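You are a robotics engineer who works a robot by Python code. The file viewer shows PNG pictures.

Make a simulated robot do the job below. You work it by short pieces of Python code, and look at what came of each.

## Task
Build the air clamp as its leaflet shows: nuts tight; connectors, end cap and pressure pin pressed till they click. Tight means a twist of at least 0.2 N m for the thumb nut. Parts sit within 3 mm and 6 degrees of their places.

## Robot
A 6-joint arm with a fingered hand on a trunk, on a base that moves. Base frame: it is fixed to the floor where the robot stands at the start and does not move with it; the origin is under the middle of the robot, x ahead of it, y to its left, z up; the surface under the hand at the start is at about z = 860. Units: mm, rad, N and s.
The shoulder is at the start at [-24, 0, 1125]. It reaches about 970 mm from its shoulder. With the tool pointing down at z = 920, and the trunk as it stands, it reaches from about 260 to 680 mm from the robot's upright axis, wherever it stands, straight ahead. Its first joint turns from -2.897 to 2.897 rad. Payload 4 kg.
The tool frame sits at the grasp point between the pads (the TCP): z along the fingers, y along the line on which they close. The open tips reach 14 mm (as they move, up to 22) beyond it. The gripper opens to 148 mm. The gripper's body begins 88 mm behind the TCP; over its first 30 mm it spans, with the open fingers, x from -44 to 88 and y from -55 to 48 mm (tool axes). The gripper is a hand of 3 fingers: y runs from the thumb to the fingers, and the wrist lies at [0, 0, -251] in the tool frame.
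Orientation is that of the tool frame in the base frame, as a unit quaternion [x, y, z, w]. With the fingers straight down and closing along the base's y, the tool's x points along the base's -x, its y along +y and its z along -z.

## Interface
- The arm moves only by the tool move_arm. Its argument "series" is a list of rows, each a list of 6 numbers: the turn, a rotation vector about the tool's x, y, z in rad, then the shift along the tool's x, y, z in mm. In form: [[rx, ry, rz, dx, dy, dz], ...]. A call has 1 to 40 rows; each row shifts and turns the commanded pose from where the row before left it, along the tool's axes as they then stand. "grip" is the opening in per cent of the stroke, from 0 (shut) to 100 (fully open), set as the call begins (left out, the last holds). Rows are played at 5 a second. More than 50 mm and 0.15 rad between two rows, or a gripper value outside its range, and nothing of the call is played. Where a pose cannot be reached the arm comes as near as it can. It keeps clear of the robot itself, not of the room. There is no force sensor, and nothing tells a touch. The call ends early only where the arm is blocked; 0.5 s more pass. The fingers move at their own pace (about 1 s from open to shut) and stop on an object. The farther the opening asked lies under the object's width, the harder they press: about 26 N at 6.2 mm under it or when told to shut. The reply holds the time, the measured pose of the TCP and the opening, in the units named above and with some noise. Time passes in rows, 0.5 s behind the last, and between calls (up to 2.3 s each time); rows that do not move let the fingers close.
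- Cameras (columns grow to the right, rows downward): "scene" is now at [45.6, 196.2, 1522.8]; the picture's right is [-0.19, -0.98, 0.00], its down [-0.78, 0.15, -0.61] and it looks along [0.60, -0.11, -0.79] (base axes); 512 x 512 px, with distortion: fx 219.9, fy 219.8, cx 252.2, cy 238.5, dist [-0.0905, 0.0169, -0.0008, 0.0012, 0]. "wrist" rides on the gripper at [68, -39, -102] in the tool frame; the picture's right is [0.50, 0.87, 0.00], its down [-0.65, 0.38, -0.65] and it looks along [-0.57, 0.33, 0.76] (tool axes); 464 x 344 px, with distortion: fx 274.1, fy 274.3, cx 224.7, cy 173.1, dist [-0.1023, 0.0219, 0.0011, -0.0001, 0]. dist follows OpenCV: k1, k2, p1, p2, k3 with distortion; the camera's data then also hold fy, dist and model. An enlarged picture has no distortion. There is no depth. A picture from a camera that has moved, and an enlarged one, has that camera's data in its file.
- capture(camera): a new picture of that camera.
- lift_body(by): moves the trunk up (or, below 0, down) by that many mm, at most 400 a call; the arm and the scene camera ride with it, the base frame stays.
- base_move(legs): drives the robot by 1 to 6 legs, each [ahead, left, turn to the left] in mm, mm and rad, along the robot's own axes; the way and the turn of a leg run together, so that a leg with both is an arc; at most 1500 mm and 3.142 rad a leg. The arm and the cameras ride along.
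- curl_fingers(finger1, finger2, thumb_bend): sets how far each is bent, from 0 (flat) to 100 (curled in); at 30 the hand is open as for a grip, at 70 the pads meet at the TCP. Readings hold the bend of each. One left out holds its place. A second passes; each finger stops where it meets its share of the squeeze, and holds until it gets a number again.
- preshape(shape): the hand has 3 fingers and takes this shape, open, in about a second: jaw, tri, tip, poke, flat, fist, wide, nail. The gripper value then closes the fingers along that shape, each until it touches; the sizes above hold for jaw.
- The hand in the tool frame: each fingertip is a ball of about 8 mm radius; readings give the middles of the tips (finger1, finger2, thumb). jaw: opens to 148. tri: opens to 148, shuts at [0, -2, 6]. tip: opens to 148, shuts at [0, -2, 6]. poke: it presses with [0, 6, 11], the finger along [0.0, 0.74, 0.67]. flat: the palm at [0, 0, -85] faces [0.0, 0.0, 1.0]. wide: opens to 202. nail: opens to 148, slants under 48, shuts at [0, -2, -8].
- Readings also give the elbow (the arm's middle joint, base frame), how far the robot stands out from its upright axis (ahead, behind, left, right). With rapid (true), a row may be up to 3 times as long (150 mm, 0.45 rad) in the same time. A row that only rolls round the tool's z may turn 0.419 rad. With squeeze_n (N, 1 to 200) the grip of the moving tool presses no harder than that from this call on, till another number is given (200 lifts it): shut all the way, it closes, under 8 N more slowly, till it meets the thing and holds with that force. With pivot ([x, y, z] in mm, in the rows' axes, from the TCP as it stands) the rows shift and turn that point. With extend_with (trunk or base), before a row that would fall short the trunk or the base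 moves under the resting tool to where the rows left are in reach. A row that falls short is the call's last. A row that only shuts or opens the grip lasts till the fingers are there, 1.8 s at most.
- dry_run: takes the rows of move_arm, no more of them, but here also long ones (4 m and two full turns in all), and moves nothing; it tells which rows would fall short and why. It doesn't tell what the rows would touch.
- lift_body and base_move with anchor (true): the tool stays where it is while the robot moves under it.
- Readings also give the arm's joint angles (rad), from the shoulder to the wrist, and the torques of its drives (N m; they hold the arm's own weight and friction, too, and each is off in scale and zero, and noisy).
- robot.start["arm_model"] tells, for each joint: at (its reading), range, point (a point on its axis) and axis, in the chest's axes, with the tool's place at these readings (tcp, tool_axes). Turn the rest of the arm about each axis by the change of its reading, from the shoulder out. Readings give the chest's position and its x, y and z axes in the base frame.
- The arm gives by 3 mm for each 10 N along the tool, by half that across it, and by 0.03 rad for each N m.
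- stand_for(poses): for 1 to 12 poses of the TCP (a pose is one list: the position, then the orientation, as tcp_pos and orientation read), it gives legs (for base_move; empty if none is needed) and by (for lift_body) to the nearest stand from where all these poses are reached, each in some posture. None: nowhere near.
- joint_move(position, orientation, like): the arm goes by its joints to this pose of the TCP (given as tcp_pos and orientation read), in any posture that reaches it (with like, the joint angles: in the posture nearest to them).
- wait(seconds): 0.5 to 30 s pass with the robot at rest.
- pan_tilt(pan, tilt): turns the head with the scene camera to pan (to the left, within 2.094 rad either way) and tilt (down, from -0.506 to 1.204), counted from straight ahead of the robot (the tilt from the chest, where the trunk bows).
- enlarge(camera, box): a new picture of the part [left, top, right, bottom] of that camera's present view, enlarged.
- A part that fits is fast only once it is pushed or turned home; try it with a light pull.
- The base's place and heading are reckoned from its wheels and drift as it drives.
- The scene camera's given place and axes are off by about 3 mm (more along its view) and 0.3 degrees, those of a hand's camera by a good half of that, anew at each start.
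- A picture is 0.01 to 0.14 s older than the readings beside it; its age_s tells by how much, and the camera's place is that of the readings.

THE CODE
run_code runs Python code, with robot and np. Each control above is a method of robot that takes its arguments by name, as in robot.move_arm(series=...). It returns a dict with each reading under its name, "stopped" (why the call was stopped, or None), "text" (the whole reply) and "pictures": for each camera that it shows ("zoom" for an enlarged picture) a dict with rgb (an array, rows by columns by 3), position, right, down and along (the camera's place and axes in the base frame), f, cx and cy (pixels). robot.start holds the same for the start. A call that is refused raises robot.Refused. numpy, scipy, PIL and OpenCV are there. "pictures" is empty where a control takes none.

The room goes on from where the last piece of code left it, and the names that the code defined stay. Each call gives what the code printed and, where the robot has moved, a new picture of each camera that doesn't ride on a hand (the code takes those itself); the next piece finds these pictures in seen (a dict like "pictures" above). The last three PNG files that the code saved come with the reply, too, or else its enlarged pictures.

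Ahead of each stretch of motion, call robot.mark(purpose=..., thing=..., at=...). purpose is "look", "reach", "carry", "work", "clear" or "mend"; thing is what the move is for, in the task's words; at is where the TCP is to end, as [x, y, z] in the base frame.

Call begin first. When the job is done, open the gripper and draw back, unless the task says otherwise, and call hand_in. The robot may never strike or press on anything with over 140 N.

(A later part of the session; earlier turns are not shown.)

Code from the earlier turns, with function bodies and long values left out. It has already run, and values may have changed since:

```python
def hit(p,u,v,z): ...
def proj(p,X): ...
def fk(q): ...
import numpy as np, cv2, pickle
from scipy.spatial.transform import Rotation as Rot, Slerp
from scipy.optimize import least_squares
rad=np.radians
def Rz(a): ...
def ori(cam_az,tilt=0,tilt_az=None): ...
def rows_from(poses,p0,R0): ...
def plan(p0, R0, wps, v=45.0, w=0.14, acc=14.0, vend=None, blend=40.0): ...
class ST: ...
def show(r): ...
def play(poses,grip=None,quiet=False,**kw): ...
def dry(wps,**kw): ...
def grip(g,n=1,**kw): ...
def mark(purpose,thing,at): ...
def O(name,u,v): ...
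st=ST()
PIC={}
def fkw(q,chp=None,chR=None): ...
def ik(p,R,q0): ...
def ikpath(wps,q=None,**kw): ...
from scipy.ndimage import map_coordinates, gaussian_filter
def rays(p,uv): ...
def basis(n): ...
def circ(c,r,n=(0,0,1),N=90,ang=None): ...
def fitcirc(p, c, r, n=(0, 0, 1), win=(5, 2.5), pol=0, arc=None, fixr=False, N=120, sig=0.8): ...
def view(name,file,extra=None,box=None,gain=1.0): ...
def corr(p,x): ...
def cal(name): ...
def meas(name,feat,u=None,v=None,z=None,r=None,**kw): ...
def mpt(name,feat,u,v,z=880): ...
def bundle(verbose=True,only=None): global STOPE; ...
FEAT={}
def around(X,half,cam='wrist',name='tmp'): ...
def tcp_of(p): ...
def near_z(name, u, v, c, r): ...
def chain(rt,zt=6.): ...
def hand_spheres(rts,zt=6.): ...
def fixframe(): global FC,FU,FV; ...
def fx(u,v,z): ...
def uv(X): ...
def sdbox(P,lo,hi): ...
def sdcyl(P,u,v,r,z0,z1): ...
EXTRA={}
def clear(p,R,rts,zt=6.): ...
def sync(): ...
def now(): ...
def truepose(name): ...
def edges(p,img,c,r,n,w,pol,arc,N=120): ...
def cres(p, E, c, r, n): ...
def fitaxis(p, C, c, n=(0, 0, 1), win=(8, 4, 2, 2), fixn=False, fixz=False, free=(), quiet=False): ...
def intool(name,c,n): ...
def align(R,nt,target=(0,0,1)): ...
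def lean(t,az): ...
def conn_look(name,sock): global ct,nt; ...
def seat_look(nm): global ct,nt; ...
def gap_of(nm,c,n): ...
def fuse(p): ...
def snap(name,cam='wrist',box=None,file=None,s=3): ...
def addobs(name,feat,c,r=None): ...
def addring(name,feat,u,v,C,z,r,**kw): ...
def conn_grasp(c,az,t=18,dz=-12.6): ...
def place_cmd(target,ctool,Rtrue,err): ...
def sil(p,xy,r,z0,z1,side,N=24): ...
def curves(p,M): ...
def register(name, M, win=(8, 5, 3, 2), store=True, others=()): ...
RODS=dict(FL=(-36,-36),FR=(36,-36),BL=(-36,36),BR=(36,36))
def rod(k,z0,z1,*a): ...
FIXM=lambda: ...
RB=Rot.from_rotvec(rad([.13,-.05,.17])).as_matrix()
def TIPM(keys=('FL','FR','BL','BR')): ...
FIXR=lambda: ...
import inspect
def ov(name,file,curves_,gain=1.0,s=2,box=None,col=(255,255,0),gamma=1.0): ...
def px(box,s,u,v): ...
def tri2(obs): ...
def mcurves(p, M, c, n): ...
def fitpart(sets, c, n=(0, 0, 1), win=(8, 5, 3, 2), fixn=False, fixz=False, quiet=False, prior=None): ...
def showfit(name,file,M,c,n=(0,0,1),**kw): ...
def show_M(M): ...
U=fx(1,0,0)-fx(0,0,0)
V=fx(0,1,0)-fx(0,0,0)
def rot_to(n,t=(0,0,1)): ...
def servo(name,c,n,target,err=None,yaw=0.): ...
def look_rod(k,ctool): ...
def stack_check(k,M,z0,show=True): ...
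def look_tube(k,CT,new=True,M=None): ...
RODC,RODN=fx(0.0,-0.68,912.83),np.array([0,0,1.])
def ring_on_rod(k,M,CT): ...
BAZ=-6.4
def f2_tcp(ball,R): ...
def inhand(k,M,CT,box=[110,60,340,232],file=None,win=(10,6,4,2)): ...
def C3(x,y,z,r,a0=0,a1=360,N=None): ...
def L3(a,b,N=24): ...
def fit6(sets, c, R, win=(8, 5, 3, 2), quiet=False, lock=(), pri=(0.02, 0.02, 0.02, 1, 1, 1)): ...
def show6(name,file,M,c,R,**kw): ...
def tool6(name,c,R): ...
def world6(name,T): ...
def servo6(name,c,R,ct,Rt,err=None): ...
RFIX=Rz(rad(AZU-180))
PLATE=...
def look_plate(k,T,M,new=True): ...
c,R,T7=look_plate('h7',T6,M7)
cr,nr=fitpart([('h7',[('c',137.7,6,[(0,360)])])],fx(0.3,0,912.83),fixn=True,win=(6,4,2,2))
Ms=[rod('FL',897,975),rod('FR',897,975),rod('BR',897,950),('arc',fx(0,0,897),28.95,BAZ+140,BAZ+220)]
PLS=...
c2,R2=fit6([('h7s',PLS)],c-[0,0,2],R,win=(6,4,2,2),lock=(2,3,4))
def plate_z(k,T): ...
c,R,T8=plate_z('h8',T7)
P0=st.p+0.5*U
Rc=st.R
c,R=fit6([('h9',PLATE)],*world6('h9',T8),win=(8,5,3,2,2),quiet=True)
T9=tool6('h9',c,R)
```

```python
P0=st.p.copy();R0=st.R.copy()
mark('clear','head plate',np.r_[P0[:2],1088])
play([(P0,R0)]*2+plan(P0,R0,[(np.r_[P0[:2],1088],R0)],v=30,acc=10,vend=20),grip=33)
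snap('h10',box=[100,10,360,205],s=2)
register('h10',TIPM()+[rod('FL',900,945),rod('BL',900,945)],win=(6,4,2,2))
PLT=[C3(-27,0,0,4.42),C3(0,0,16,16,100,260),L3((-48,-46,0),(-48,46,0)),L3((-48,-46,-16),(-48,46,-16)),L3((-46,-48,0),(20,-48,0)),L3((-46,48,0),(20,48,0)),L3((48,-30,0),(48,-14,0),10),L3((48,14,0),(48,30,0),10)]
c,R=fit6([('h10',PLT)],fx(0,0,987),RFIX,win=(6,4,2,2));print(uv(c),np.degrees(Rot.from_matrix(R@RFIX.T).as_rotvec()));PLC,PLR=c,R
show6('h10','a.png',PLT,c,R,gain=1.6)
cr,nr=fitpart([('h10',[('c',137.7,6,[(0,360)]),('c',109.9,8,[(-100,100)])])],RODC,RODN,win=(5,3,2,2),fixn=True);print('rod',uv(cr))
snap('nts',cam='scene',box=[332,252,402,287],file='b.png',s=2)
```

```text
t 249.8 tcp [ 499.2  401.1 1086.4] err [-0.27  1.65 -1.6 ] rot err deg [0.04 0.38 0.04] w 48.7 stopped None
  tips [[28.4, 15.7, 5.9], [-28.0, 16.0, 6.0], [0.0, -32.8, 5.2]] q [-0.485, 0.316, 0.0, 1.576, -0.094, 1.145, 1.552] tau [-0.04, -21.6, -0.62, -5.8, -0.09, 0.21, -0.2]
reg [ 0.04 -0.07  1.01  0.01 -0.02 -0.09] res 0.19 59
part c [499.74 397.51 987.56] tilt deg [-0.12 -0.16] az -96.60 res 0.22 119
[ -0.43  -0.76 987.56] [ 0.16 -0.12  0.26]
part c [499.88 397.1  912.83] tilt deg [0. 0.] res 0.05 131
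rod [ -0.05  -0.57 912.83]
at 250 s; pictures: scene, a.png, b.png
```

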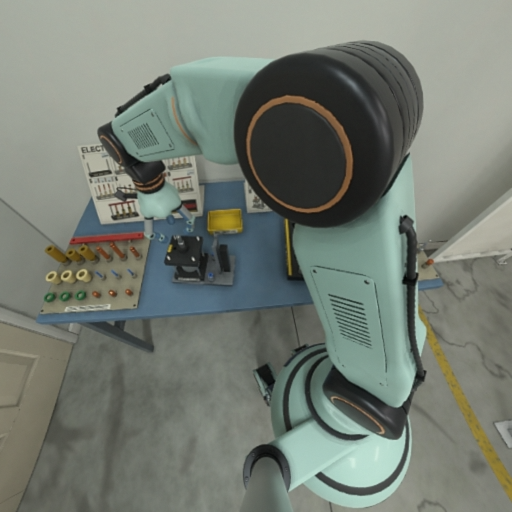

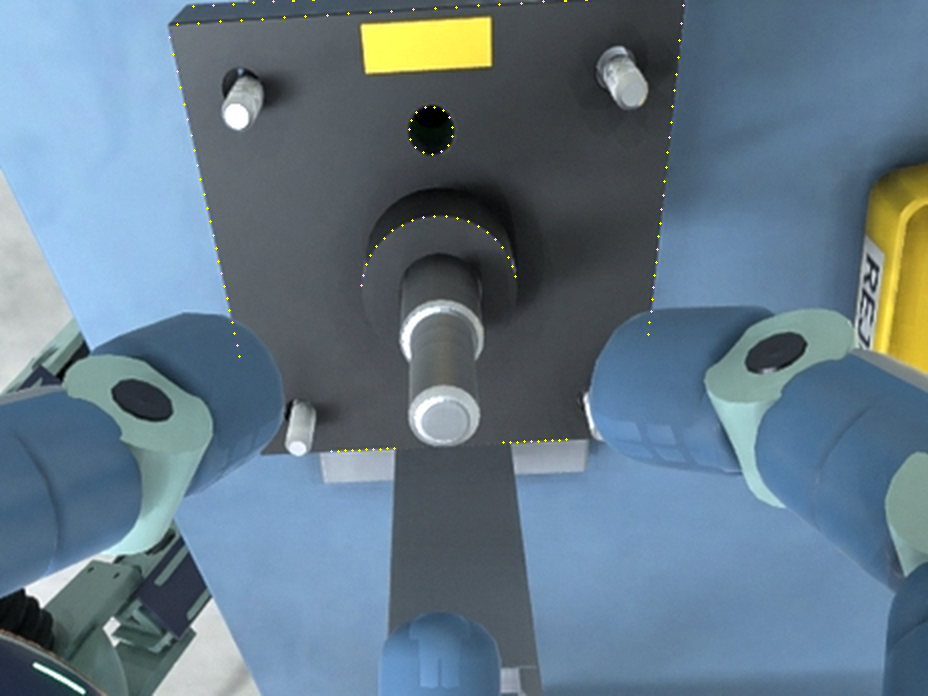

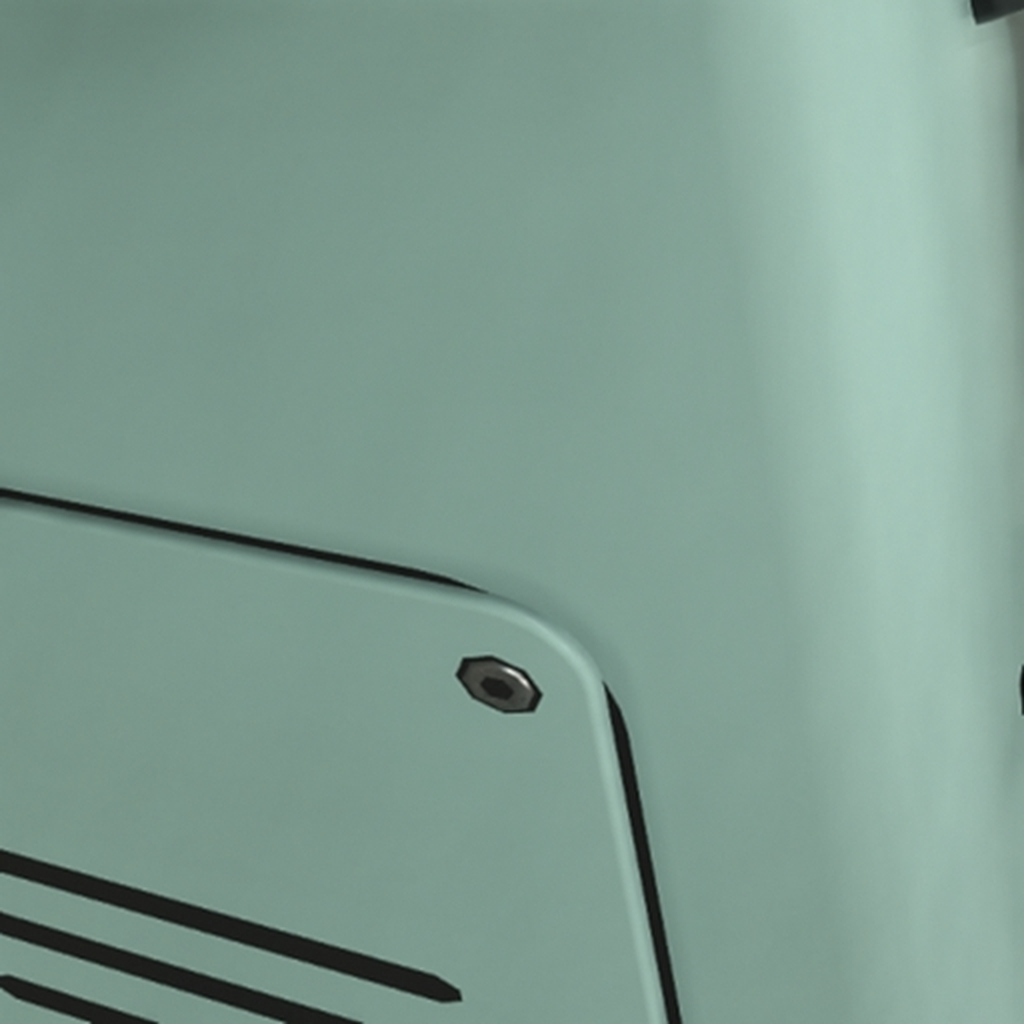

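```python
EXTRA['prod']=lambda P: np.minimum(sdcyl(P,0,-0.5,8,900,1025),sdcyl(P,0,-0.5,6,900,1053))
EXTRA['boss']=lambda P: sdcyl(P,-0.4,-0.7,16,987,1003.5)
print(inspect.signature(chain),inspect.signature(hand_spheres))
for rt in (20,26):
    try: print(rt,chain(rt))
    except Exception as ex: print(ex)
PSI={k:np.degrees(np.arctan2(*(FC[:2]-fx(*RODS[k],0)[:2])[::-1])) for k in RODS};print(PSI)
def cl(k,az,z,rt): 
    return [x for x in clear(fx(*RODS[k],z),ori(az),rt) if x[0] not in RODS][0]
for k,mid in (('FL',PSI['FL']+120),('FR',PSI['FR']+120)):
  for z in (1008,1020):
    for rt in (20,26):
        print(k,z,rt,[(d,cl(k,mid+d,z,rt)[0][:4],cl(k,mid+d,z,rt)[1][0]) for d in (-50,-45,-40,-35,0,35,40,45,50)])
```

```text
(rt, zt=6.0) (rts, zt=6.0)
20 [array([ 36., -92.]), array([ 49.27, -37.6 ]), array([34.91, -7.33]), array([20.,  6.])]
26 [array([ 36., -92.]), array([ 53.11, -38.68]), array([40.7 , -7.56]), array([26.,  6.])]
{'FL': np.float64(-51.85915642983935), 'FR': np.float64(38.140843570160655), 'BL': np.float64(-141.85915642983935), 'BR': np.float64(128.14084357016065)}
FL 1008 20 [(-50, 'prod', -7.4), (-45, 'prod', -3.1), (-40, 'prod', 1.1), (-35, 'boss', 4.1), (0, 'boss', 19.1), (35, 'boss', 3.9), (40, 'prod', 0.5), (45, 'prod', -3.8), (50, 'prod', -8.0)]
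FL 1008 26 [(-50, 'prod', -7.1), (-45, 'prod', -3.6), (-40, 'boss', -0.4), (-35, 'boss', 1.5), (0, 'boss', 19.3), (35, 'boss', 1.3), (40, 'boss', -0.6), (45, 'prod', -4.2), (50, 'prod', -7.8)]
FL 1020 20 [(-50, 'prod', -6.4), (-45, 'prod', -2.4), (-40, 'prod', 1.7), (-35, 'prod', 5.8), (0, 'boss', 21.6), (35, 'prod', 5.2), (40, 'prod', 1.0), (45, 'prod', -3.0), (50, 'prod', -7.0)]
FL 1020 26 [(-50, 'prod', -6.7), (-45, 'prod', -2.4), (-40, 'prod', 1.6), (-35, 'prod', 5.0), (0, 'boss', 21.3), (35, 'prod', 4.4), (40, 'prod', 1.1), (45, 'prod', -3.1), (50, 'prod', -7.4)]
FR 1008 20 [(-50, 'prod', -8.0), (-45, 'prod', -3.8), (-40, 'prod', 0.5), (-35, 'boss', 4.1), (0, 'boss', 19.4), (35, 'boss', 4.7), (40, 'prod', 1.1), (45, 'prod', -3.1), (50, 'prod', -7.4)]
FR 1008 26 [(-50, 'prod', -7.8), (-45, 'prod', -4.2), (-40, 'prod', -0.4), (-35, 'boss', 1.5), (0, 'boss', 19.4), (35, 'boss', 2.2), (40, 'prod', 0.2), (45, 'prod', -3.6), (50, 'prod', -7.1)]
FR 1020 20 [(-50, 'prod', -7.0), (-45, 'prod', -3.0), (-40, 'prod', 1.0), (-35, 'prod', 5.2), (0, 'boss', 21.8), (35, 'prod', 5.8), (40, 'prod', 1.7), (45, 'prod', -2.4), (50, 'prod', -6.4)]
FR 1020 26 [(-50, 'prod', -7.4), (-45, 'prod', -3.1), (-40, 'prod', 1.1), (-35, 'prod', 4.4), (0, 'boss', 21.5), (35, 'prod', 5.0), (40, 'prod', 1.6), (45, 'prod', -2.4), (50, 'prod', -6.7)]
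at 250 s; pictures: none, as the robot has not moved
```

```python
for k in ['nut1','nut2','nut3','nut4']:print(k,FEAT[k])
NUT=[FEAT['nut%d'%i][:3].copy() for i in (1,2,3,4)]
Rt=ori(120)
N0=NUT[0]
wps=[(np.r_[565,100,1088],ori(100)),(np.r_[530,-75,1030],ori(116)),(np.r_[N0[:2]+[0,0],965],Rt),(np.r_[N0[:2]+[0,0],902],Rt)]
ps=plan(st.p,st.R,wps,v=46,acc=16,vend=7,blend=35)
print(min((clear(p_,R_,33)[0] for p_,R_ in ps[3:]),key=lambda x:x[1][0]))
print(robot.dry_run(series=rows_from(ps,st.p,st.R))['text'])
q=st.r['joint angles'];qs=[]
for p_,R_ in ps:q=ik(p_,R_,q)[0];qs.append(q)
print(np.min(qs,0),np.max(qs,0))
```

```text
nut1 [434.71 -94.18 896.9    3.46]
nut2 [ 435.91 -146.1   896.88    3.37]
nut3 [ 436.07 -198.2   896.9     3.38]
nut4 [ 438.61 -250.21  896.93    3.27]
('post', (38.5, 'f'))
every row is in reach
fingertips at the last pose, as now bent (base frame): [[450.0, -66.0, 893.0], [450.0, -122.0, 893.0], [401.0, -93.0, 893.0]]
[-0.46  0.08  0.    1.61 -0.09  0.38 -0.64] [0.76 0.29 0.   2.41 0.25 1.13 1.51]
at 250 s; pictures: scene
```

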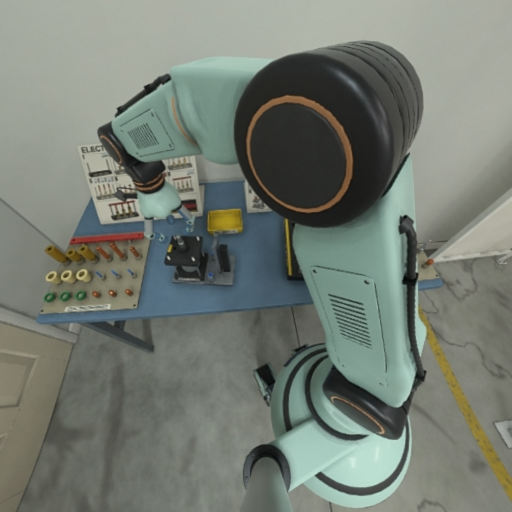

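```python
mark('reach','thumb nut',np.r_[N0[:2],898])
play(ps,grip=29)
snap('n1',box=[150,90,310,250],file='a.png',s=2)
snap('n1w',file='b.png',s=2)
```

```text
t 254.0 tcp [432.9 -94.4 900.6] err [-1.81 -0.22 -1.4 ] rot err deg [-0.24  0.08 -0.16] w 42.3 stopped None
  tips [[24.5, 14.0, 5.9], [-24.9, 14.3, 5.8], [0.1, -28.7, 6.2]] q [0.752, 0.272, 0.0, 2.419, 0.25, 0.365, -0.639] tau [0.35, -15.19, -0.65, -3.5, 0.02, 0.09, -0.07]
at 254 s; pictures: scene, a.png, b.png
```

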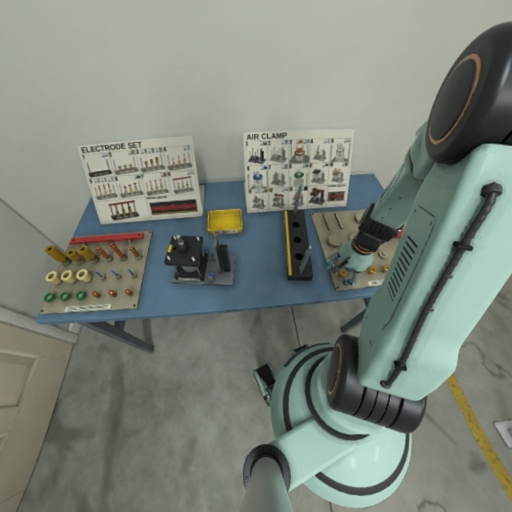

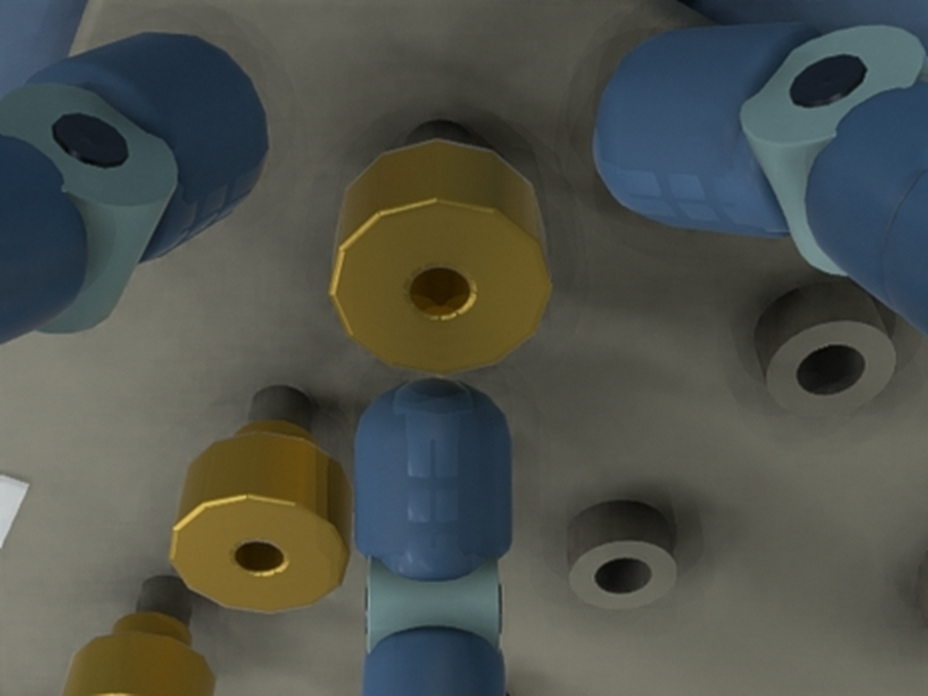

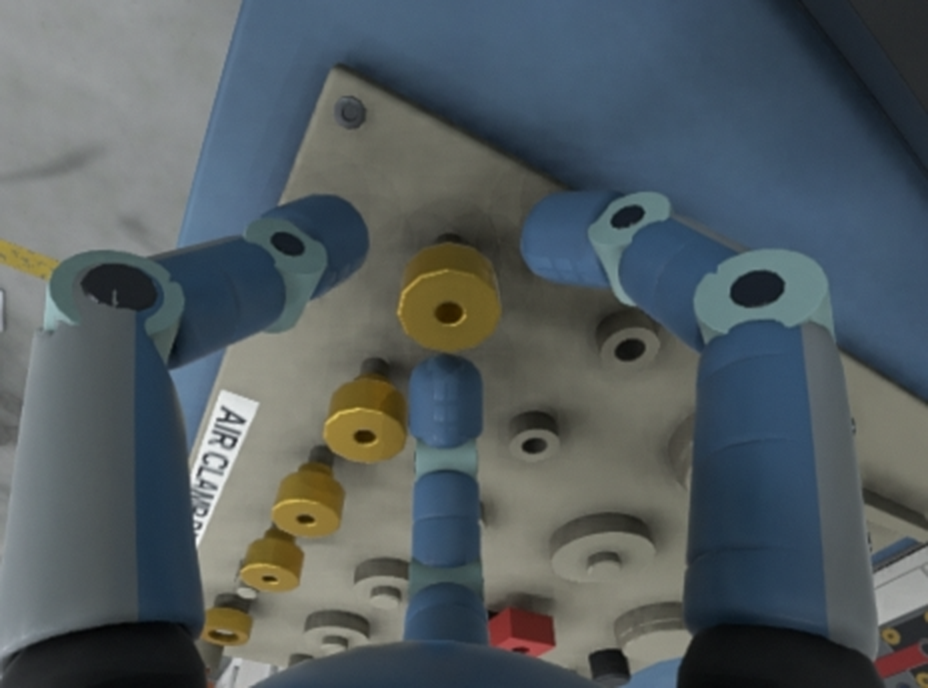

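```python
p=cal('n1')
vs=[(437,199),(493,208),(535,243),(552,287),(539,330),(498,362),(444,373),(389,366),(346,335),(330,292),(341,246),(381,212)]
Vx=np.array([hit(p,*O('n1',*v)[1:],896.5) for v in vs]);c0=Vx.mean(0);print(c0,np.linalg.norm(Vx-c0,axis=1),np.degrees(np.arctan2(*(Vx-c0)[:,1::-1].T))%30)
Rn=np.linalg.norm(Vx-c0,axis=1).mean()
print('body bottom',near_z('n1',437,141,c0,Rn),'peg foot',near_z('n1',440,121,c0,5))
print(fitcirc(p,np.r_[c0[:2],896.9],3.4,win=(3,2)))
c2=NUT[1]+(c0-NUT[0])*[1,1,0]
print('nut2 body bottom',near_z('n1',262,433,c2,Rn),[ (r,near_z('n1',275,421,c2,r)) for r in (6.5,7,7.5,8)])
snap('n1z',box=[155,170,225,240],file='a.png',s=2)
print(truepose('n1')[0]-c0)
```

```text
[435.   -94.64 896.5 ] [12.18 12.38 12.2  12.56 12.8  12.67 12.41 12.85 12.77 12.47 12.47 12.3 ] [1.52 2.89 2.03 2.04 3.08 2.46 1.78 1.33 0.43 0.8  0.49 0.9 ]
body bottom 885.0443227695453 peg foot 867.096729916064
(array([434.83, -94.58, 896.9 ]), np.float64(3.37491480679855), 0.015728892780056406, 120)
nut2 body bottom 885.5228832388576 [(6.5, 876.8352126473465), (7, 877.352058782241), (7.5, 877.8682632482245), (8, 878.3839481228522)]
[-1.57  0.95  3.24]
at 254 s; pictures: a.png
```

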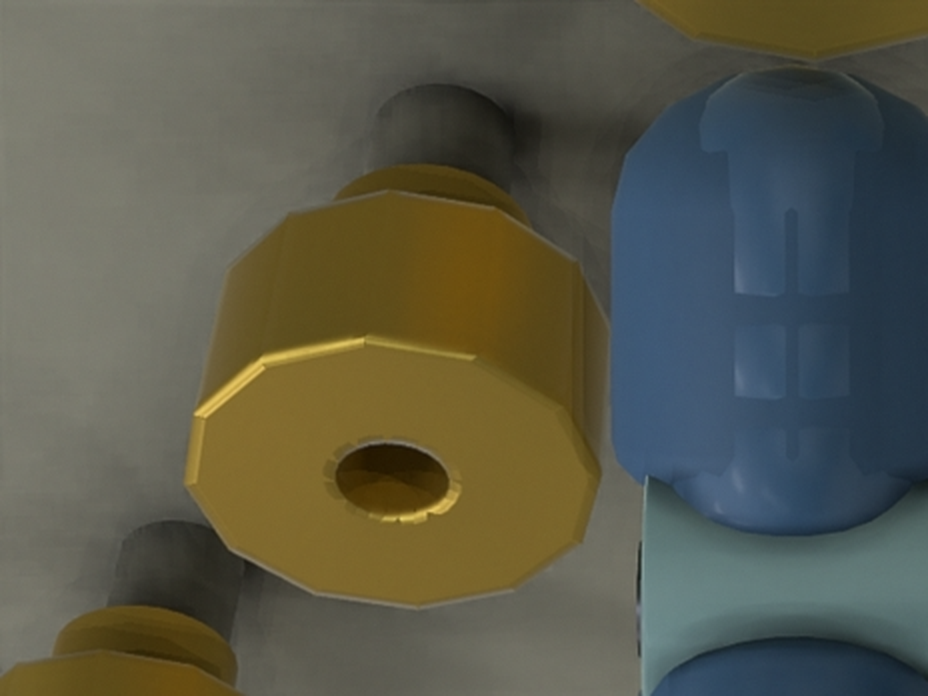

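```python
def nutmodel(p,c,R,hold=True):
    o=R.T@(np.array(p['position'])-c);a0=np.degrees(np.arctan2(o[1],o[0]));M=[C3(0,0,0,3.38,N=24)]
    for i in range(12):
        d=(i*30+15-a0+180)%360-180;A=12.45*np.array([np.cos(rad(i*30)),np.sin(rad(i*30)),0]);B=12.45*np.array([np.cos(rad(i*30+30)),np.sin(rad(i*30+30)),0])
        seg=lambda z:L3(A+(B-A)*.12+[0,0,z],A+(B-A)*.88+[0,0,z],6)
        if abs(d)>88 and not (hold and abs(d)>168):M.append(seg(-0.45))
        if abs(d)<(33 if hold else 70):M.append(seg(-11.55))
    return M
def fitnut(k,c,n=(0,0,1),hold=True,lock=(),file=None):
    p=cal(k);c1,_=fitpart([(k,[('c',0,3.38,[(0,360)]),('c',-.45,12.2,[(95,165),(195,265)]),('c',-11.55,12.2,[(-30,30)])])],c,n,win=(12,8,4,3),fixn=True,quiet=True)
    img=gaussian_filter(PIC[k]['rgb'].astype(float),(.8,.8,0));gm=np.sqrt(sum(np.gradient(img,axis=a)**2 for a in (0,1)).sum(2));best=None
    R0=rot_to(np.array([0,0,1.]),np.array(n)/np.linalg.norm(n))
    for y in range(0,30,2):
        R=R0@Rz(rad(y));q=np.concatenate([proj(p,c1+X@R.T) for X in nutmodel(p,c1,R,hold)[1:]]);s=np.log(1+map_coordinates(gm,[q[:,1],q[:,0]],order=1,mode='nearest')).mean()
        if best is None or s>best[0]:best=(s,R)
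    R=best[1];M=nutmodel(p,c1,R,hold);c,R=fit6([(k,M)],c1,R,win=(3,2,2),lock=lock,quiet=True)
    if file:show6(k,file,M,c,R,gain=1.3)
    return c,R
NB=[165,95,285,185]
snap('n1b',box=NB,s=2);c,R=fitnut('n1b',np.r_[c0[:2],896.9],hold=False,file='b.png');print(c,np.degrees(R[:2,2]),c-truepose('n1b')[0])
d=c-truepose('n1b')[0]+[0,0,0.8]
pg=st.p+d*[.85,.85,1]
play([(pg,Rt)]*4,grip=0,squeeze_n=15)
snap('n2',box=NB,s=2);c,R=fitnut('n2',c,file='a.png');TN=tool6('n2',c,R);print(c,np.degrees(R[:2,2]),TN[0],np.degrees(TN[1][:2,2]))
```

```text
[433.79 -92.71 899.45] [-1.98  1.62] [ 0.36  0.98 -0.29]
t 255.8 tcp [433.5 -93.  899.1] err [-1.52  0.35 -3.41] rot err deg [-0.08  0.08 -0.16] w 19.2 stopped None
  tips [[16.2, 8.4, 4.8], [-16.1, 10.2, 6.5], [-0.2, -16.0, 6.4]] q [0.749, 0.274, 0.0, 2.419, 0.25, 0.363, -0.634] tau [0.64, -16.54, -0.38, -3.04, -0.05, 0.15, -0.14]
[433.71 -91.42 899.63] [-1.83  2.14] [ 1.04  0.61 -0.38] [ 2.07 -1.91]
at 256 s; pictures: scene, b.png, a.png
```

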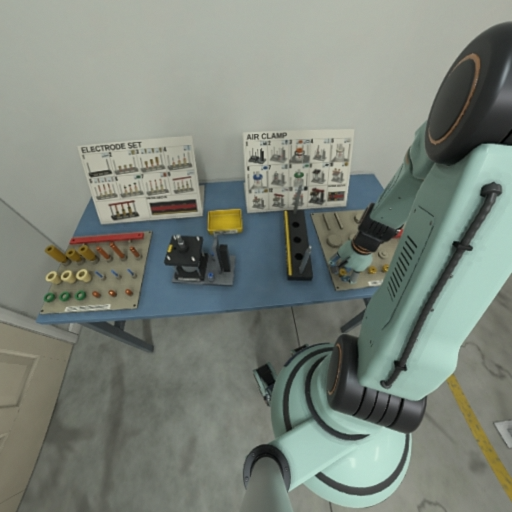

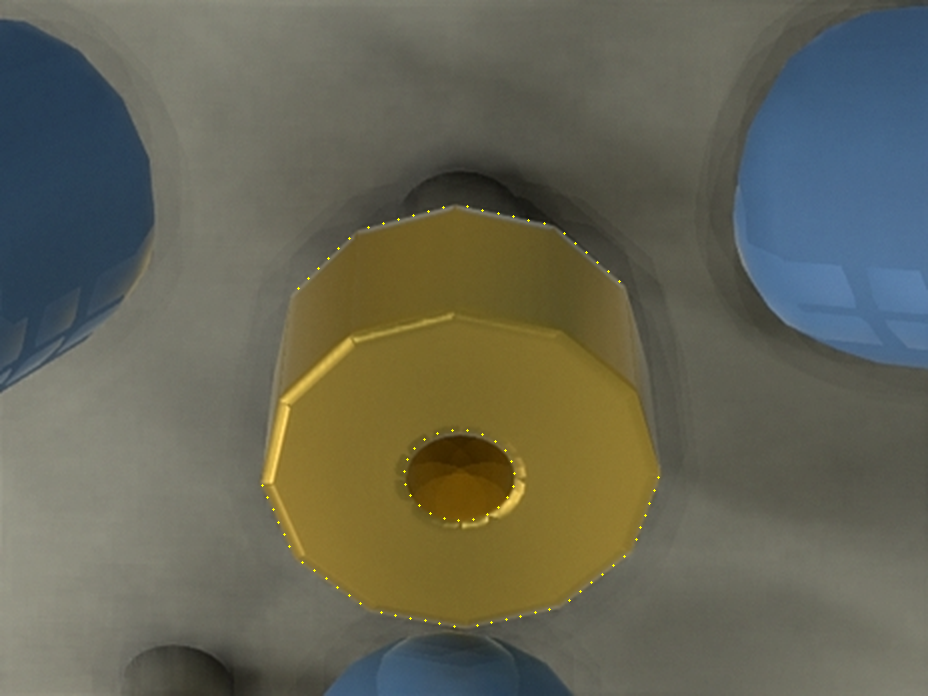

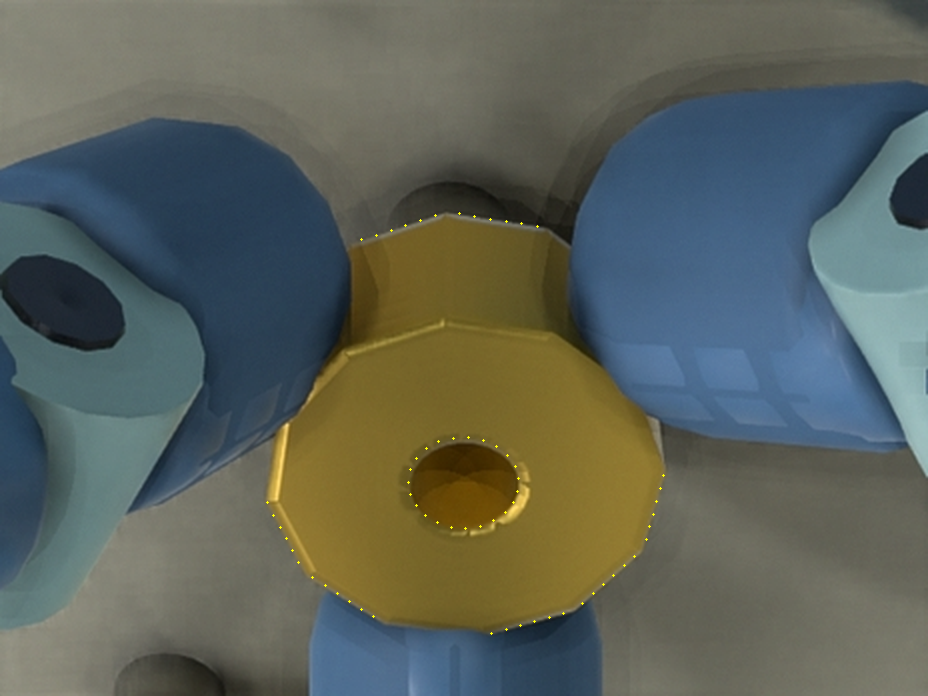

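```python
NP=dict(Rt=12.45,zt=-.45,Rb=12.45,zb=-11.55,rh=3.38,zh=0.)
def nutmodel(p,c,R,hold=True,NP=NP):
    o=R.T@(np.array(p['position'])-c);a0=np.degrees(np.arctan2(o[1],o[0]));M=[C3(0,0,NP['zh'],NP['rh'],a0-80,a0+80,N=16)]
    for i in range(12):
        d=(i*30+15-a0+180)%360-180;A=np.array([np.cos(rad(i*30)),np.sin(rad(i*30)),0]);B=np.array([np.cos(rad(i*30+30)),np.sin(rad(i*30+30)),0])
        seg=lambda r,z:L3(r*(A+(B-A)*.12)+[0,0,z],r*(A+(B-A)*.88)+[0,0,z],6)
        if abs(d)>88 and not (hold and abs(d)>168):M.append(seg(NP['Rt'],NP['zt']))
        if abs(d)<(33 if hold else 70):M.append(seg(NP['Rb'],NP['zb']))
    return M
p=cal('n1b');ch=fitcirc(p,np.r_[c0[:2],896.9],3.4,win=(6,3,2));print(ch)
c1,R1=fitnut('n1b',ch[0],hold=False,lock=(2,3,4));R1=Rz(np.arctan2(R1[1,0],R1[0,0]))
def edge_pts(k,M,c,R,w):
    p=cal(k);img=gaussian_filter(PIC[k]['rgb'].astype(float),(.8,.8,0));out=[]
    for X in M:
        q=proj(p,c+X@R.T);t=np.gradient(q,axis=0);nn=np.c_[t[:,1],-t[:,0]];nn/=np.linalg.norm(nn,axis=1)[:,None]
        s=np.arange(-w-.25,w+.26,.25);S=q[:,None]+s[None,:,None]*nn[:,None]
        V_=np.stack([map_coordinates(img[...,j],[S[...,1],S[...,0]],order=3,mode='nearest') for j in range(3)],-1)
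        g=gaussian_filter(np.linalg.norm(V_[:,2:]-V_[:,:-2],axis=-1),(.5,1.));out.append((q+s[1:-1][g.argmax(1)][:,None]*nn,nn))
    return out
x=np.r_[ch[0][:2],np.arctan2(R1[1,0],R1[0,0]),12.7,12.7,-11.6,3.38,-0.45]
def un(x): return np.r_[x[:2],896.9],Rz(x[2]),dict(Rt=x[3],zt=x[7],Rb=x[4],zb=x[5],rh=x[6],zh=0.)
for w in (4,3,2):
    c_,R_,D=un(x);E=edge_pts('n1b',nutmodel(p,c_,R_,False,D),c_,R_,w)
    def f(y):
        c_,R_,D=un(y);return np.r_[np.concatenate([((proj(p,c_+X@R_.T)-e)*nn).sum(1) for X,(e,nn) in zip(nutmodel(p,c_,R_,False,D),E)]),(y[:2]-ch[0][:2])*20,(y[3]-y[4])*5]
    sol=least_squares(f,x,loss='cauchy',f_scale=.5);x=sol.x
print(x,np.median(abs(sol.fun)))
NP.update(un(x)[2])
c,R=fitnut('n1b',ch[0],hold=False,file='b.png');print(c,np.degrees(R[:2,2]))
c,R=fitnut('n1b',ch[0],hold=True);print(c,np.degrees(R[:2,2]))
c,R=fitnut('n2',c,file='a.png');TN=tool6('n2',c,R);print(c,np.degrees(R[:2,2]),TN[0],np.degrees(TN[1][:2,2]))
```

```text
(array([434.91, -94.59, 896.9 ]), np.float64(3.4030896582463503), 0.0017642833945694224, 117)
[434.95 -94.58   0.02  12.55  12.5  -12.38   3.42   0.03] 0.09338937222311842
[434.81 -94.35 897.24] [-0.58 -0.77]
[435.14 -94.94 896.35] [-0.77 -0.35]
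[434.77 -93.14 897.31] [-0.92 -1.05] [-0.67  1.69  1.93] [-1.11 -0.98]
at 256 s; pictures: b.png, a.png
```

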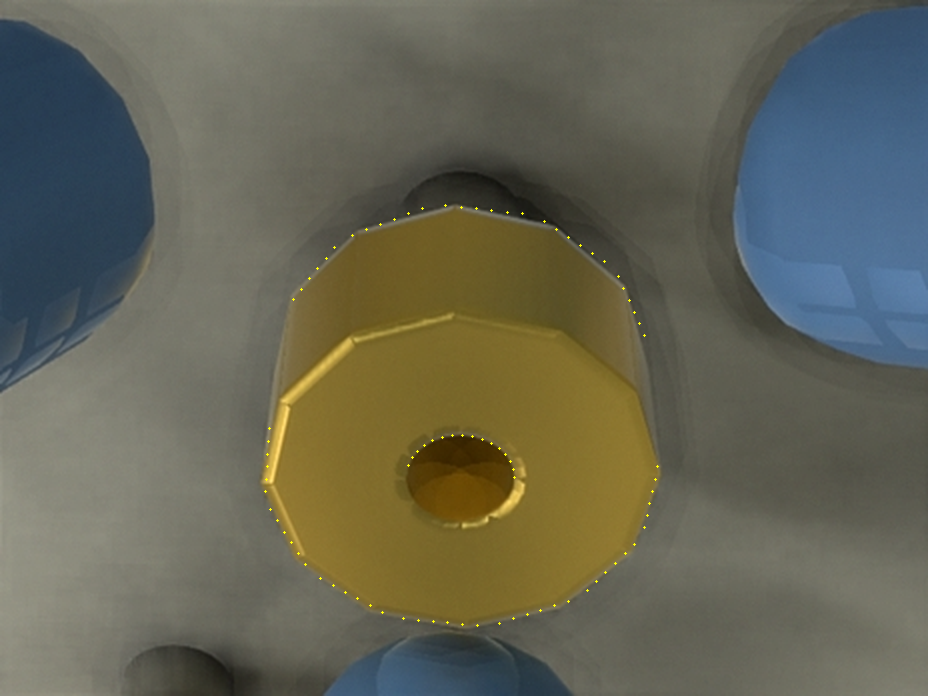

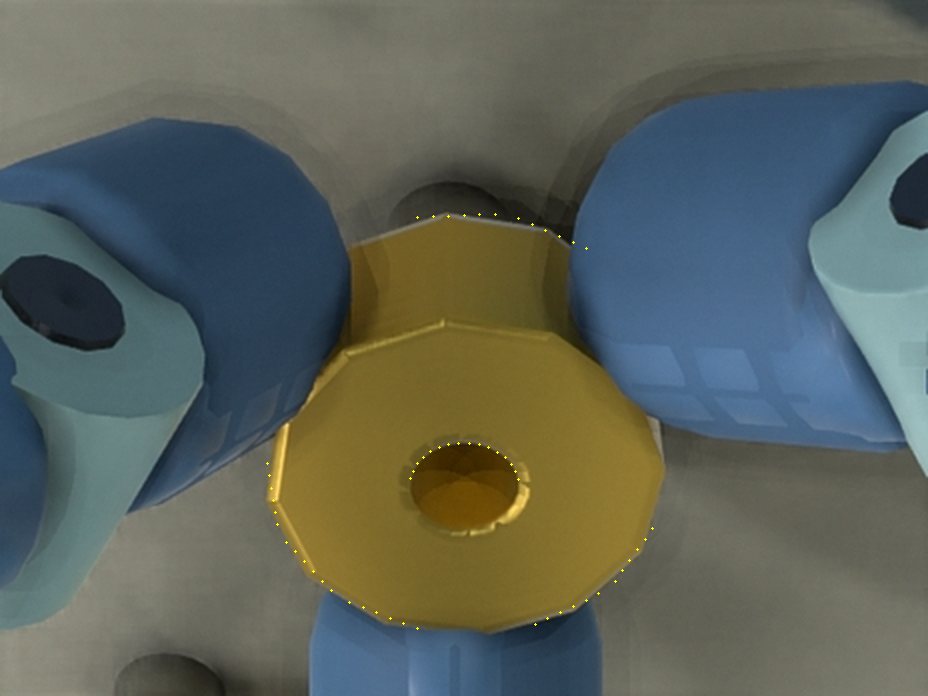

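```python
def fitnut(k,c,n=(0,0,1),hold=True,lock=(),file=None,win=(12,8,4,3)):
    p=cal(k);c1,_=fitpart([(k,[('c',0,3.41,[(-80,80)]),('c',0,12.27,[(95,165),(195,265)]),('c',-12.38,12.22,[(-30,30)])])],c,n,win=win,fixn=True,quiet=True)
    img=gaussian_filter(PIC[k]['rgb'].astype(float),(.8,.8,0));gm=np.sqrt(sum(np.gradient(img,axis=a)**2 for a in (0,1)).sum(2));best=None
    R0=rot_to(np.array([0,0,1.]),np.array(n)/np.linalg.norm(n))
    for y in (0,6,12,18,24):
        R=R0@Rz(rad(y));c2,R=fit6([(k,nutmodel(p,c1,R,hold))],c1,R,win=(4,2),lock=(3,4),quiet=True)
        q=np.concatenate([proj(p,c2+X@R.T) for X in nutmodel(p,c2,R,hold)[1:]]);s=np.log(1+map_coordinates(gm,[q[:,1],q[:,0]],order=1,mode='nearest')).mean()
        if best is None or s>best[0]:best=(s,c2,R)
    _,c1,R=best;M=nutmodel(p,c1,R,hold);c,R=fit6([(k,M)],c1,R,win=(2,2),lock=lock,quiet=True,pri=(.02,.02,.02,15,15,1))
    if file:show6(k,file,M,c,R,gain=1.3)
    return c,R
c,R=fitnut('n1b',ch[0],hold=False,file='b.png');print(c,np.degrees(R[:2,2]))
c,R=fitnut('n1b',ch[0],hold=True);print(c,np.degrees(R[:2,2]))
c,R=fitnut('n2',c,file='a.png');TN=tool6('n2',c,R);print(c,np.degrees(R[:2,2]),TN[0],np.degrees(TN[1][:2,2]))
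```

```text
[434.93 -94.59 896.91] [-0.3  -0.19]
[434.92 -94.58 896.92] [-0.25 -0.17]
[434.87 -93.35 897.03] [-0.2   0.25] [-0.88  1.78  2.22] [ 0.19 -0.27]
at 256 s; pictures: b.png, a.png
```

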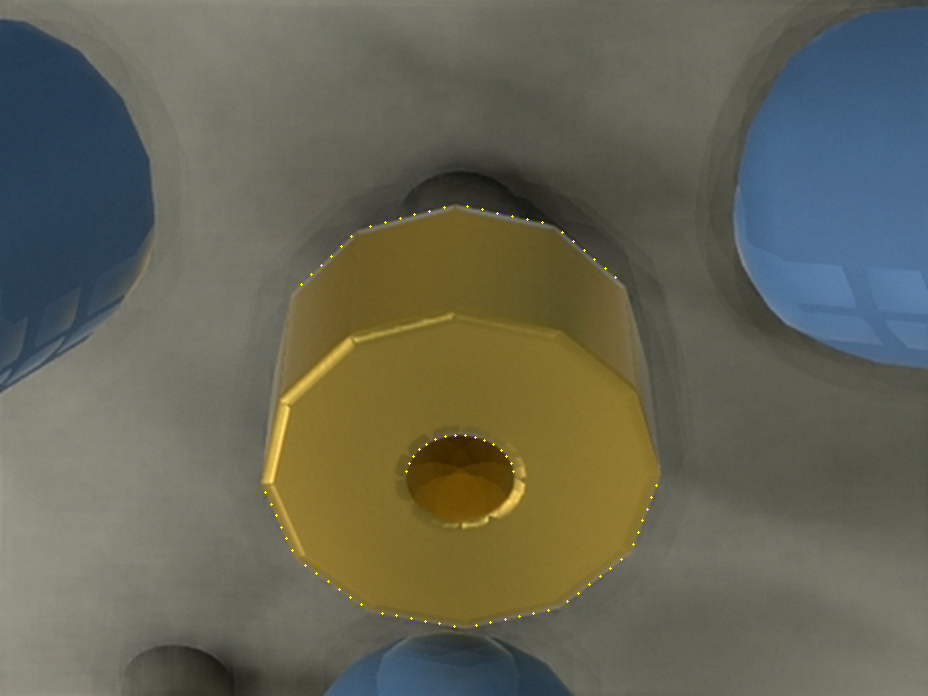

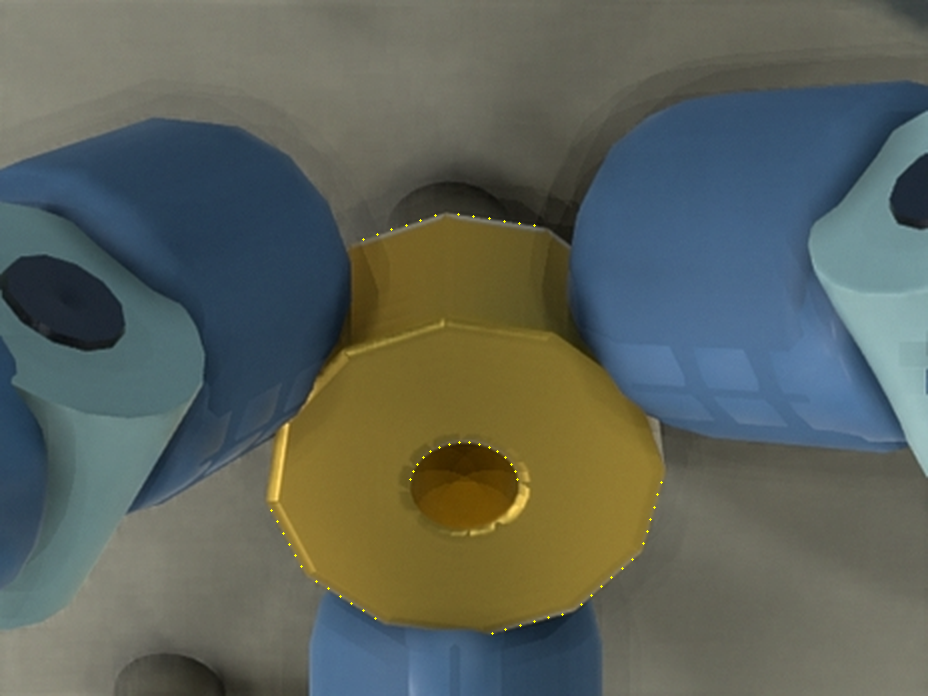

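```python
MID={'FL':PSI['FL']+120,'BR':PSI['BR'],'BL':PSI['BL']+240,'FR':PSI['FR']+120};print(MID)
def carry_nut(K,TN,Rt):
    Rf0=ori(MID[K]+35);Rf=RB@Rf0
    tgt=fx(*RODS[K],1038)-Rf0@(TN[0]*[.5,.5,1])-[0,0.3,-2.3]
    mark('carry','thumb nut',tgt)
    P0=st.p.copy()
    poses=[(P0+[0,0,3],Rt),(P0+[0,0,10],Rt)]
    poses+=plan(poses[-1][0],Rt,[(P0+[0,0,70],Rt),(np.r_[530,min(P0[1]+20,-75)*0.5-37,1035],Rt),(np.r_[565,100,1090],Slerp([0,1],Rot.from_matrix([Rt,Rf]))(0.5).as_matrix()),(np.r_[tgt[:2],1098],Rf),(tgt,Rf)],v=44,acc=13,vend=7,blend=24)
    print(min((clear(p_,R_,20)[0] for p_,R_ in poses),key=lambda x:x[1][0]),len(poses))
    play(poses)
carry_nut('FL',TN,Rt)
snap('n3',box=NB,s=2);snap('n3w',file='b.png',s=2)
c,R=fitnut('n3',*[x if i==0 else x[:,2] for i,x in enumerate(world6('n3',TN))],file='a.png');TN=tool6('n3',c,R);print(uv(c),np.degrees(R[:2,2]),TN[0],np.degrees(TN[1][:2,2]))
snap('n3f',box=[110,20,340,192],file='c.png',s=2)
```

```text
{'FL': np.float64(68.14084357016065), 'BR': np.float64(128.14084357016065), 'BL': np.float64(98.14084357016065), 'FR': np.float64(158.14084357016065)}
('prod', (7.9, 'f')) 24
t 261.1 tcp [ 469.3  438.3 1039.1] err [ 1.03  0.9  -3.42] rot err deg [-0.01  0.28  0.02] w 19.9 stopped None
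  tips [[14.8, 9.0, 4.4], [-16.9, 10.6, 6.1], [-0.4, -14.9, 4.7]] q [-0.562, 0.38, 0.0, 1.625, -0.079, 1.023, 1.232] tau [-0.61, -24.66, -0.45, -5.72, -0.04, 0.11, -0.13]
[ -35.81  -34.07 1036.94] [ 0.52 -1.92] [-1.31  2.96  1.94] [-1.55  0.87]
at 261 s; pictures: scene, b.png, a.png, c.png
```

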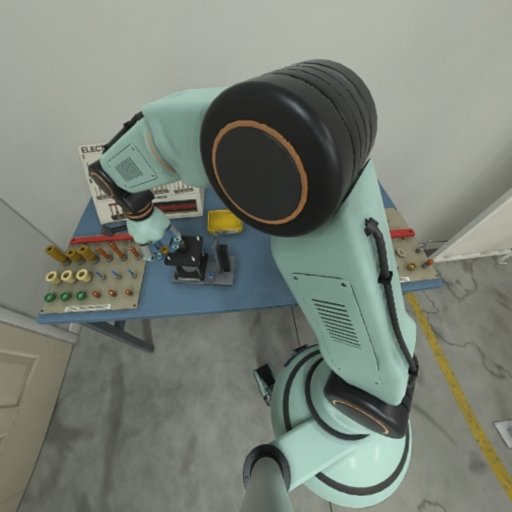

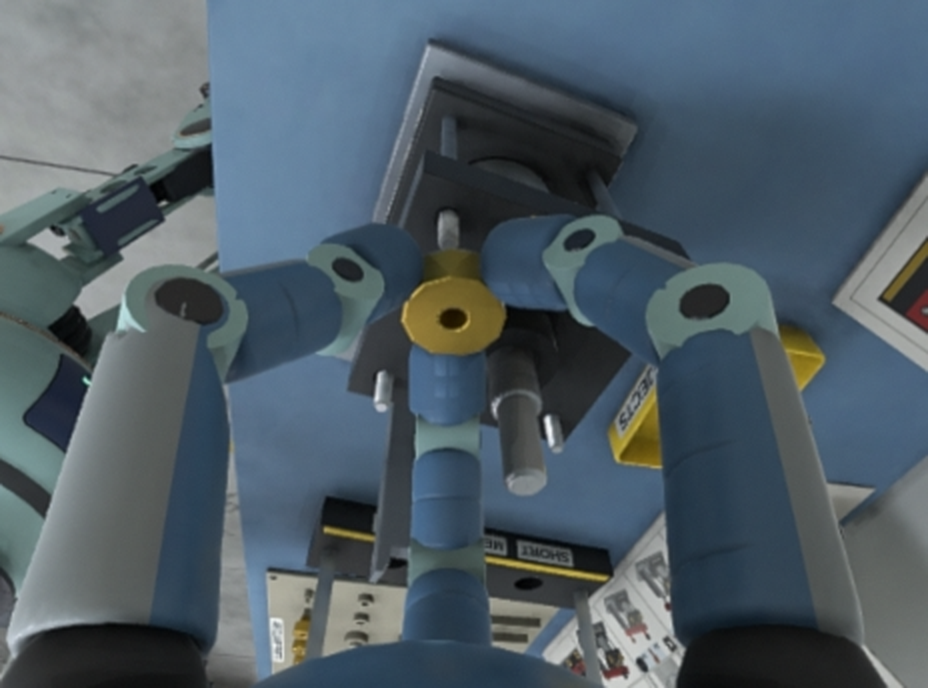

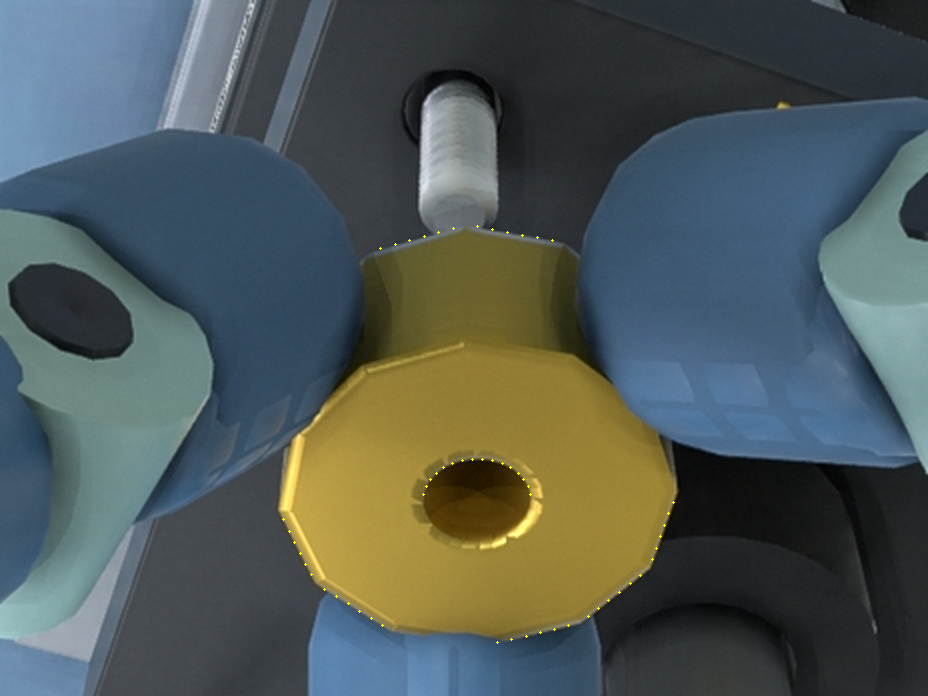

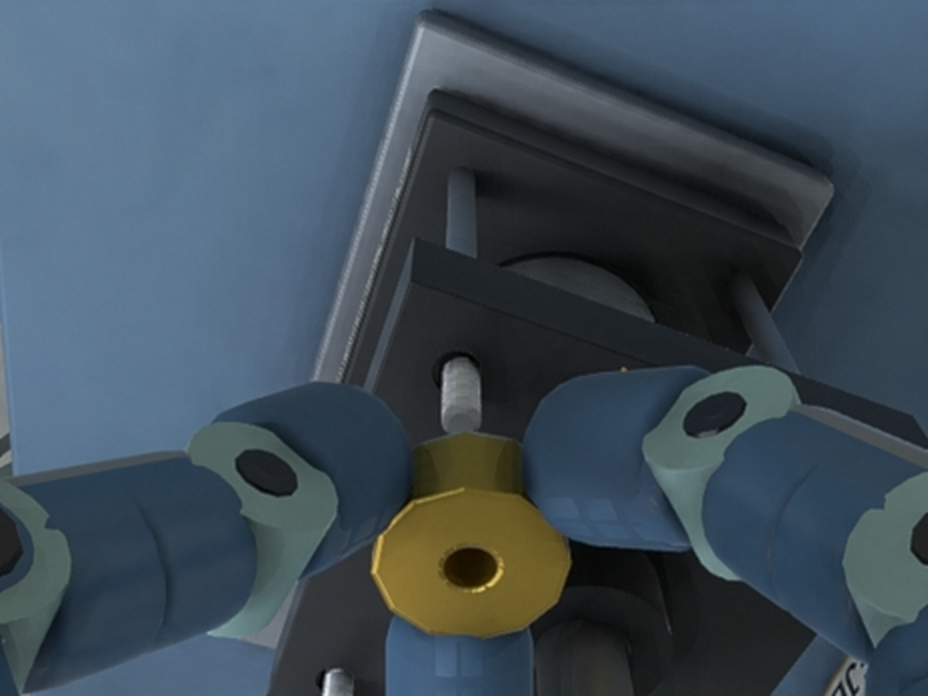

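```python
src='''
PLACED={}   # name -> sdf in fixture axes
def sd_asm(P):
    d=sdbox(P,(-48.4,-48.7,971.5),(47.6,47.3,987.5))
    for o in (sdcyl(P,-.4,-.7,16,987,1003.5),sdcyl(P,0,-.5,8,900,1025),sdcyl(P,0,-.5,6,900,1053),sdcyl(P,0,0,29,893,971),sdbox(P,(94,-21,870),(102,21,1023)),sdbox(P,(-48,-48,870),(48,48,893))):d=np.minimum(d,o)
    for f in PLACED.values():d=np.minimum(d,f(P))
    return d
def visible(name,X,held=()):
    p=cal(name);o=np.array(p['position'],float);pt,Rr=truepose(name);tips=st.log[PIC[name]['stop']-1][3]['fingertips']
    D=X-o;L=np.linalg.norm(D,axis=1);D=D/L[:,None];ok=np.ones(len(X),bool);S=[]
    for t,az in zip(tips,(30,150,-90)):
        ch=np.array(chain(float(np.hypot(t[0],t[1]))+1.5));e=np.array([np.cos(rad(az)),np.sin(rad(az))])
        for a,b in zip(ch[:-1],ch[1:]):
            for f in np.linspace(0,1,10):q=a+(b-a)*f;S.append((pt+Rr@np.r_[q[0]*e,q[1]],13.5))
    S.append((pt+Rr@np.array([0,0,-125.]),50))
    for c,r in list(S)+list(held):
        t=np.clip((c-o)@D.T,0,L);ok&=np.linalg.norm(o+D*t[:,None]-c,axis=1)>r
    ts=np.arange(2.5,200,1.5);P=X[:,None]-D[:,None]*np.minimum(ts[None,:],L[:,None])[...,None]
    Pf=np.concatenate([(P.reshape(-1,3)-FC*[1,1,0])@np.c_[U,V],P.reshape(-1,3)[:,2:]],1)
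    ok&=(sd_asm(Pf).reshape(len(X),-1)>-0.3).all(1)
    q=proj(p,X);h,w=PIC[name]['rgb'].shape[:2];ok&=(q[:,0]>8)&(q[:,0]<w-8)&(q[:,1]>8)&(q[:,1]<h-8)&((X-o)@p['along']>20)
    return ok
def runs(X,ok,n=5):
    out=[];i=0
    while i<len(X):
        j=i
        while j<len(X) and ok[j]:j+=1
        if j-i>=n:out.append(X[i:j])
        i=j+1
    return out
def asm_curves(name,held=(),rods=('FL','FR','BL','BR'),plate=True):
    p=cal(name);C=[];W=lambda X:PLC+X@PLR.T
    if plate:
        cs=[(-48,-48),(48,-48),(48,48),(-48,48)]
        for a,b in zip(cs,cs[1:]+cs[:1]):
            a=np.array(a,float);b=np.array(b,float);a,b=a+(b-a)*.03,b+(a-b)*.03
            C.append(W(L3(np.r_[a,0],np.r_[b,0],40)))
            if (PLR.T@(p['position']-PLC))[:2]@((a+b)/96)>60:C.append(W(L3(np.r_[a,-16],np.r_[b,-16],40)))
    for k in RODS:
        xy=fx(*RODS[k],0)
        if k in rods:C+=[sil(p,xy,2.97,989.5,1001,s,12) for s in (1,-1)]+[circ(fx(*RODS[k],1003),1.98,N=16)]
        C+=[sil(p,xy,2.97,897,965,s,24) for s in (1,-1)]
    out=[]
    for X in C:out+=runs(X,visible(name,X,held))
    return out
_curves0=curves
def curves(p,M): return [m if isinstance(m,np.ndarray) else _curves0(p,[m]) for m in []] or sum([[m] if isinstance(m,np.ndarray) else _curves0(p,[m]) for m in M],[])
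'''
open('lib8.py','w').write(src);exec(src)
print(FC)
held=[(c-[0,0,6],15.5)]
snap('n3f',box=[110,40,350,260],s=2)
Ms=asm_curves('n3f',held)
register('n3f',Ms,win=(6,4,2,2),others=[('n3',asm_curves('n3',held))])
view('n3f','a.png',gain=1.5);view('n3','b.png',gain=1.5)
c,R=world6('n3',TN);print(uv(c),uv(c-20*R[:,2]),truepose('n3')[0]-st.p)
```

```text
[ 500.44  396.98 1002.96]
reg [-0.57 -0.13  1.24 -0.05  0.14  0.37] res 0.23 291
[ -34.95  -34.35 1035.93] [ -35.59  -34.6  1015.94] [-0.21  0.48 -4.63]
at 261 s; pictures: a.png, b.png
```

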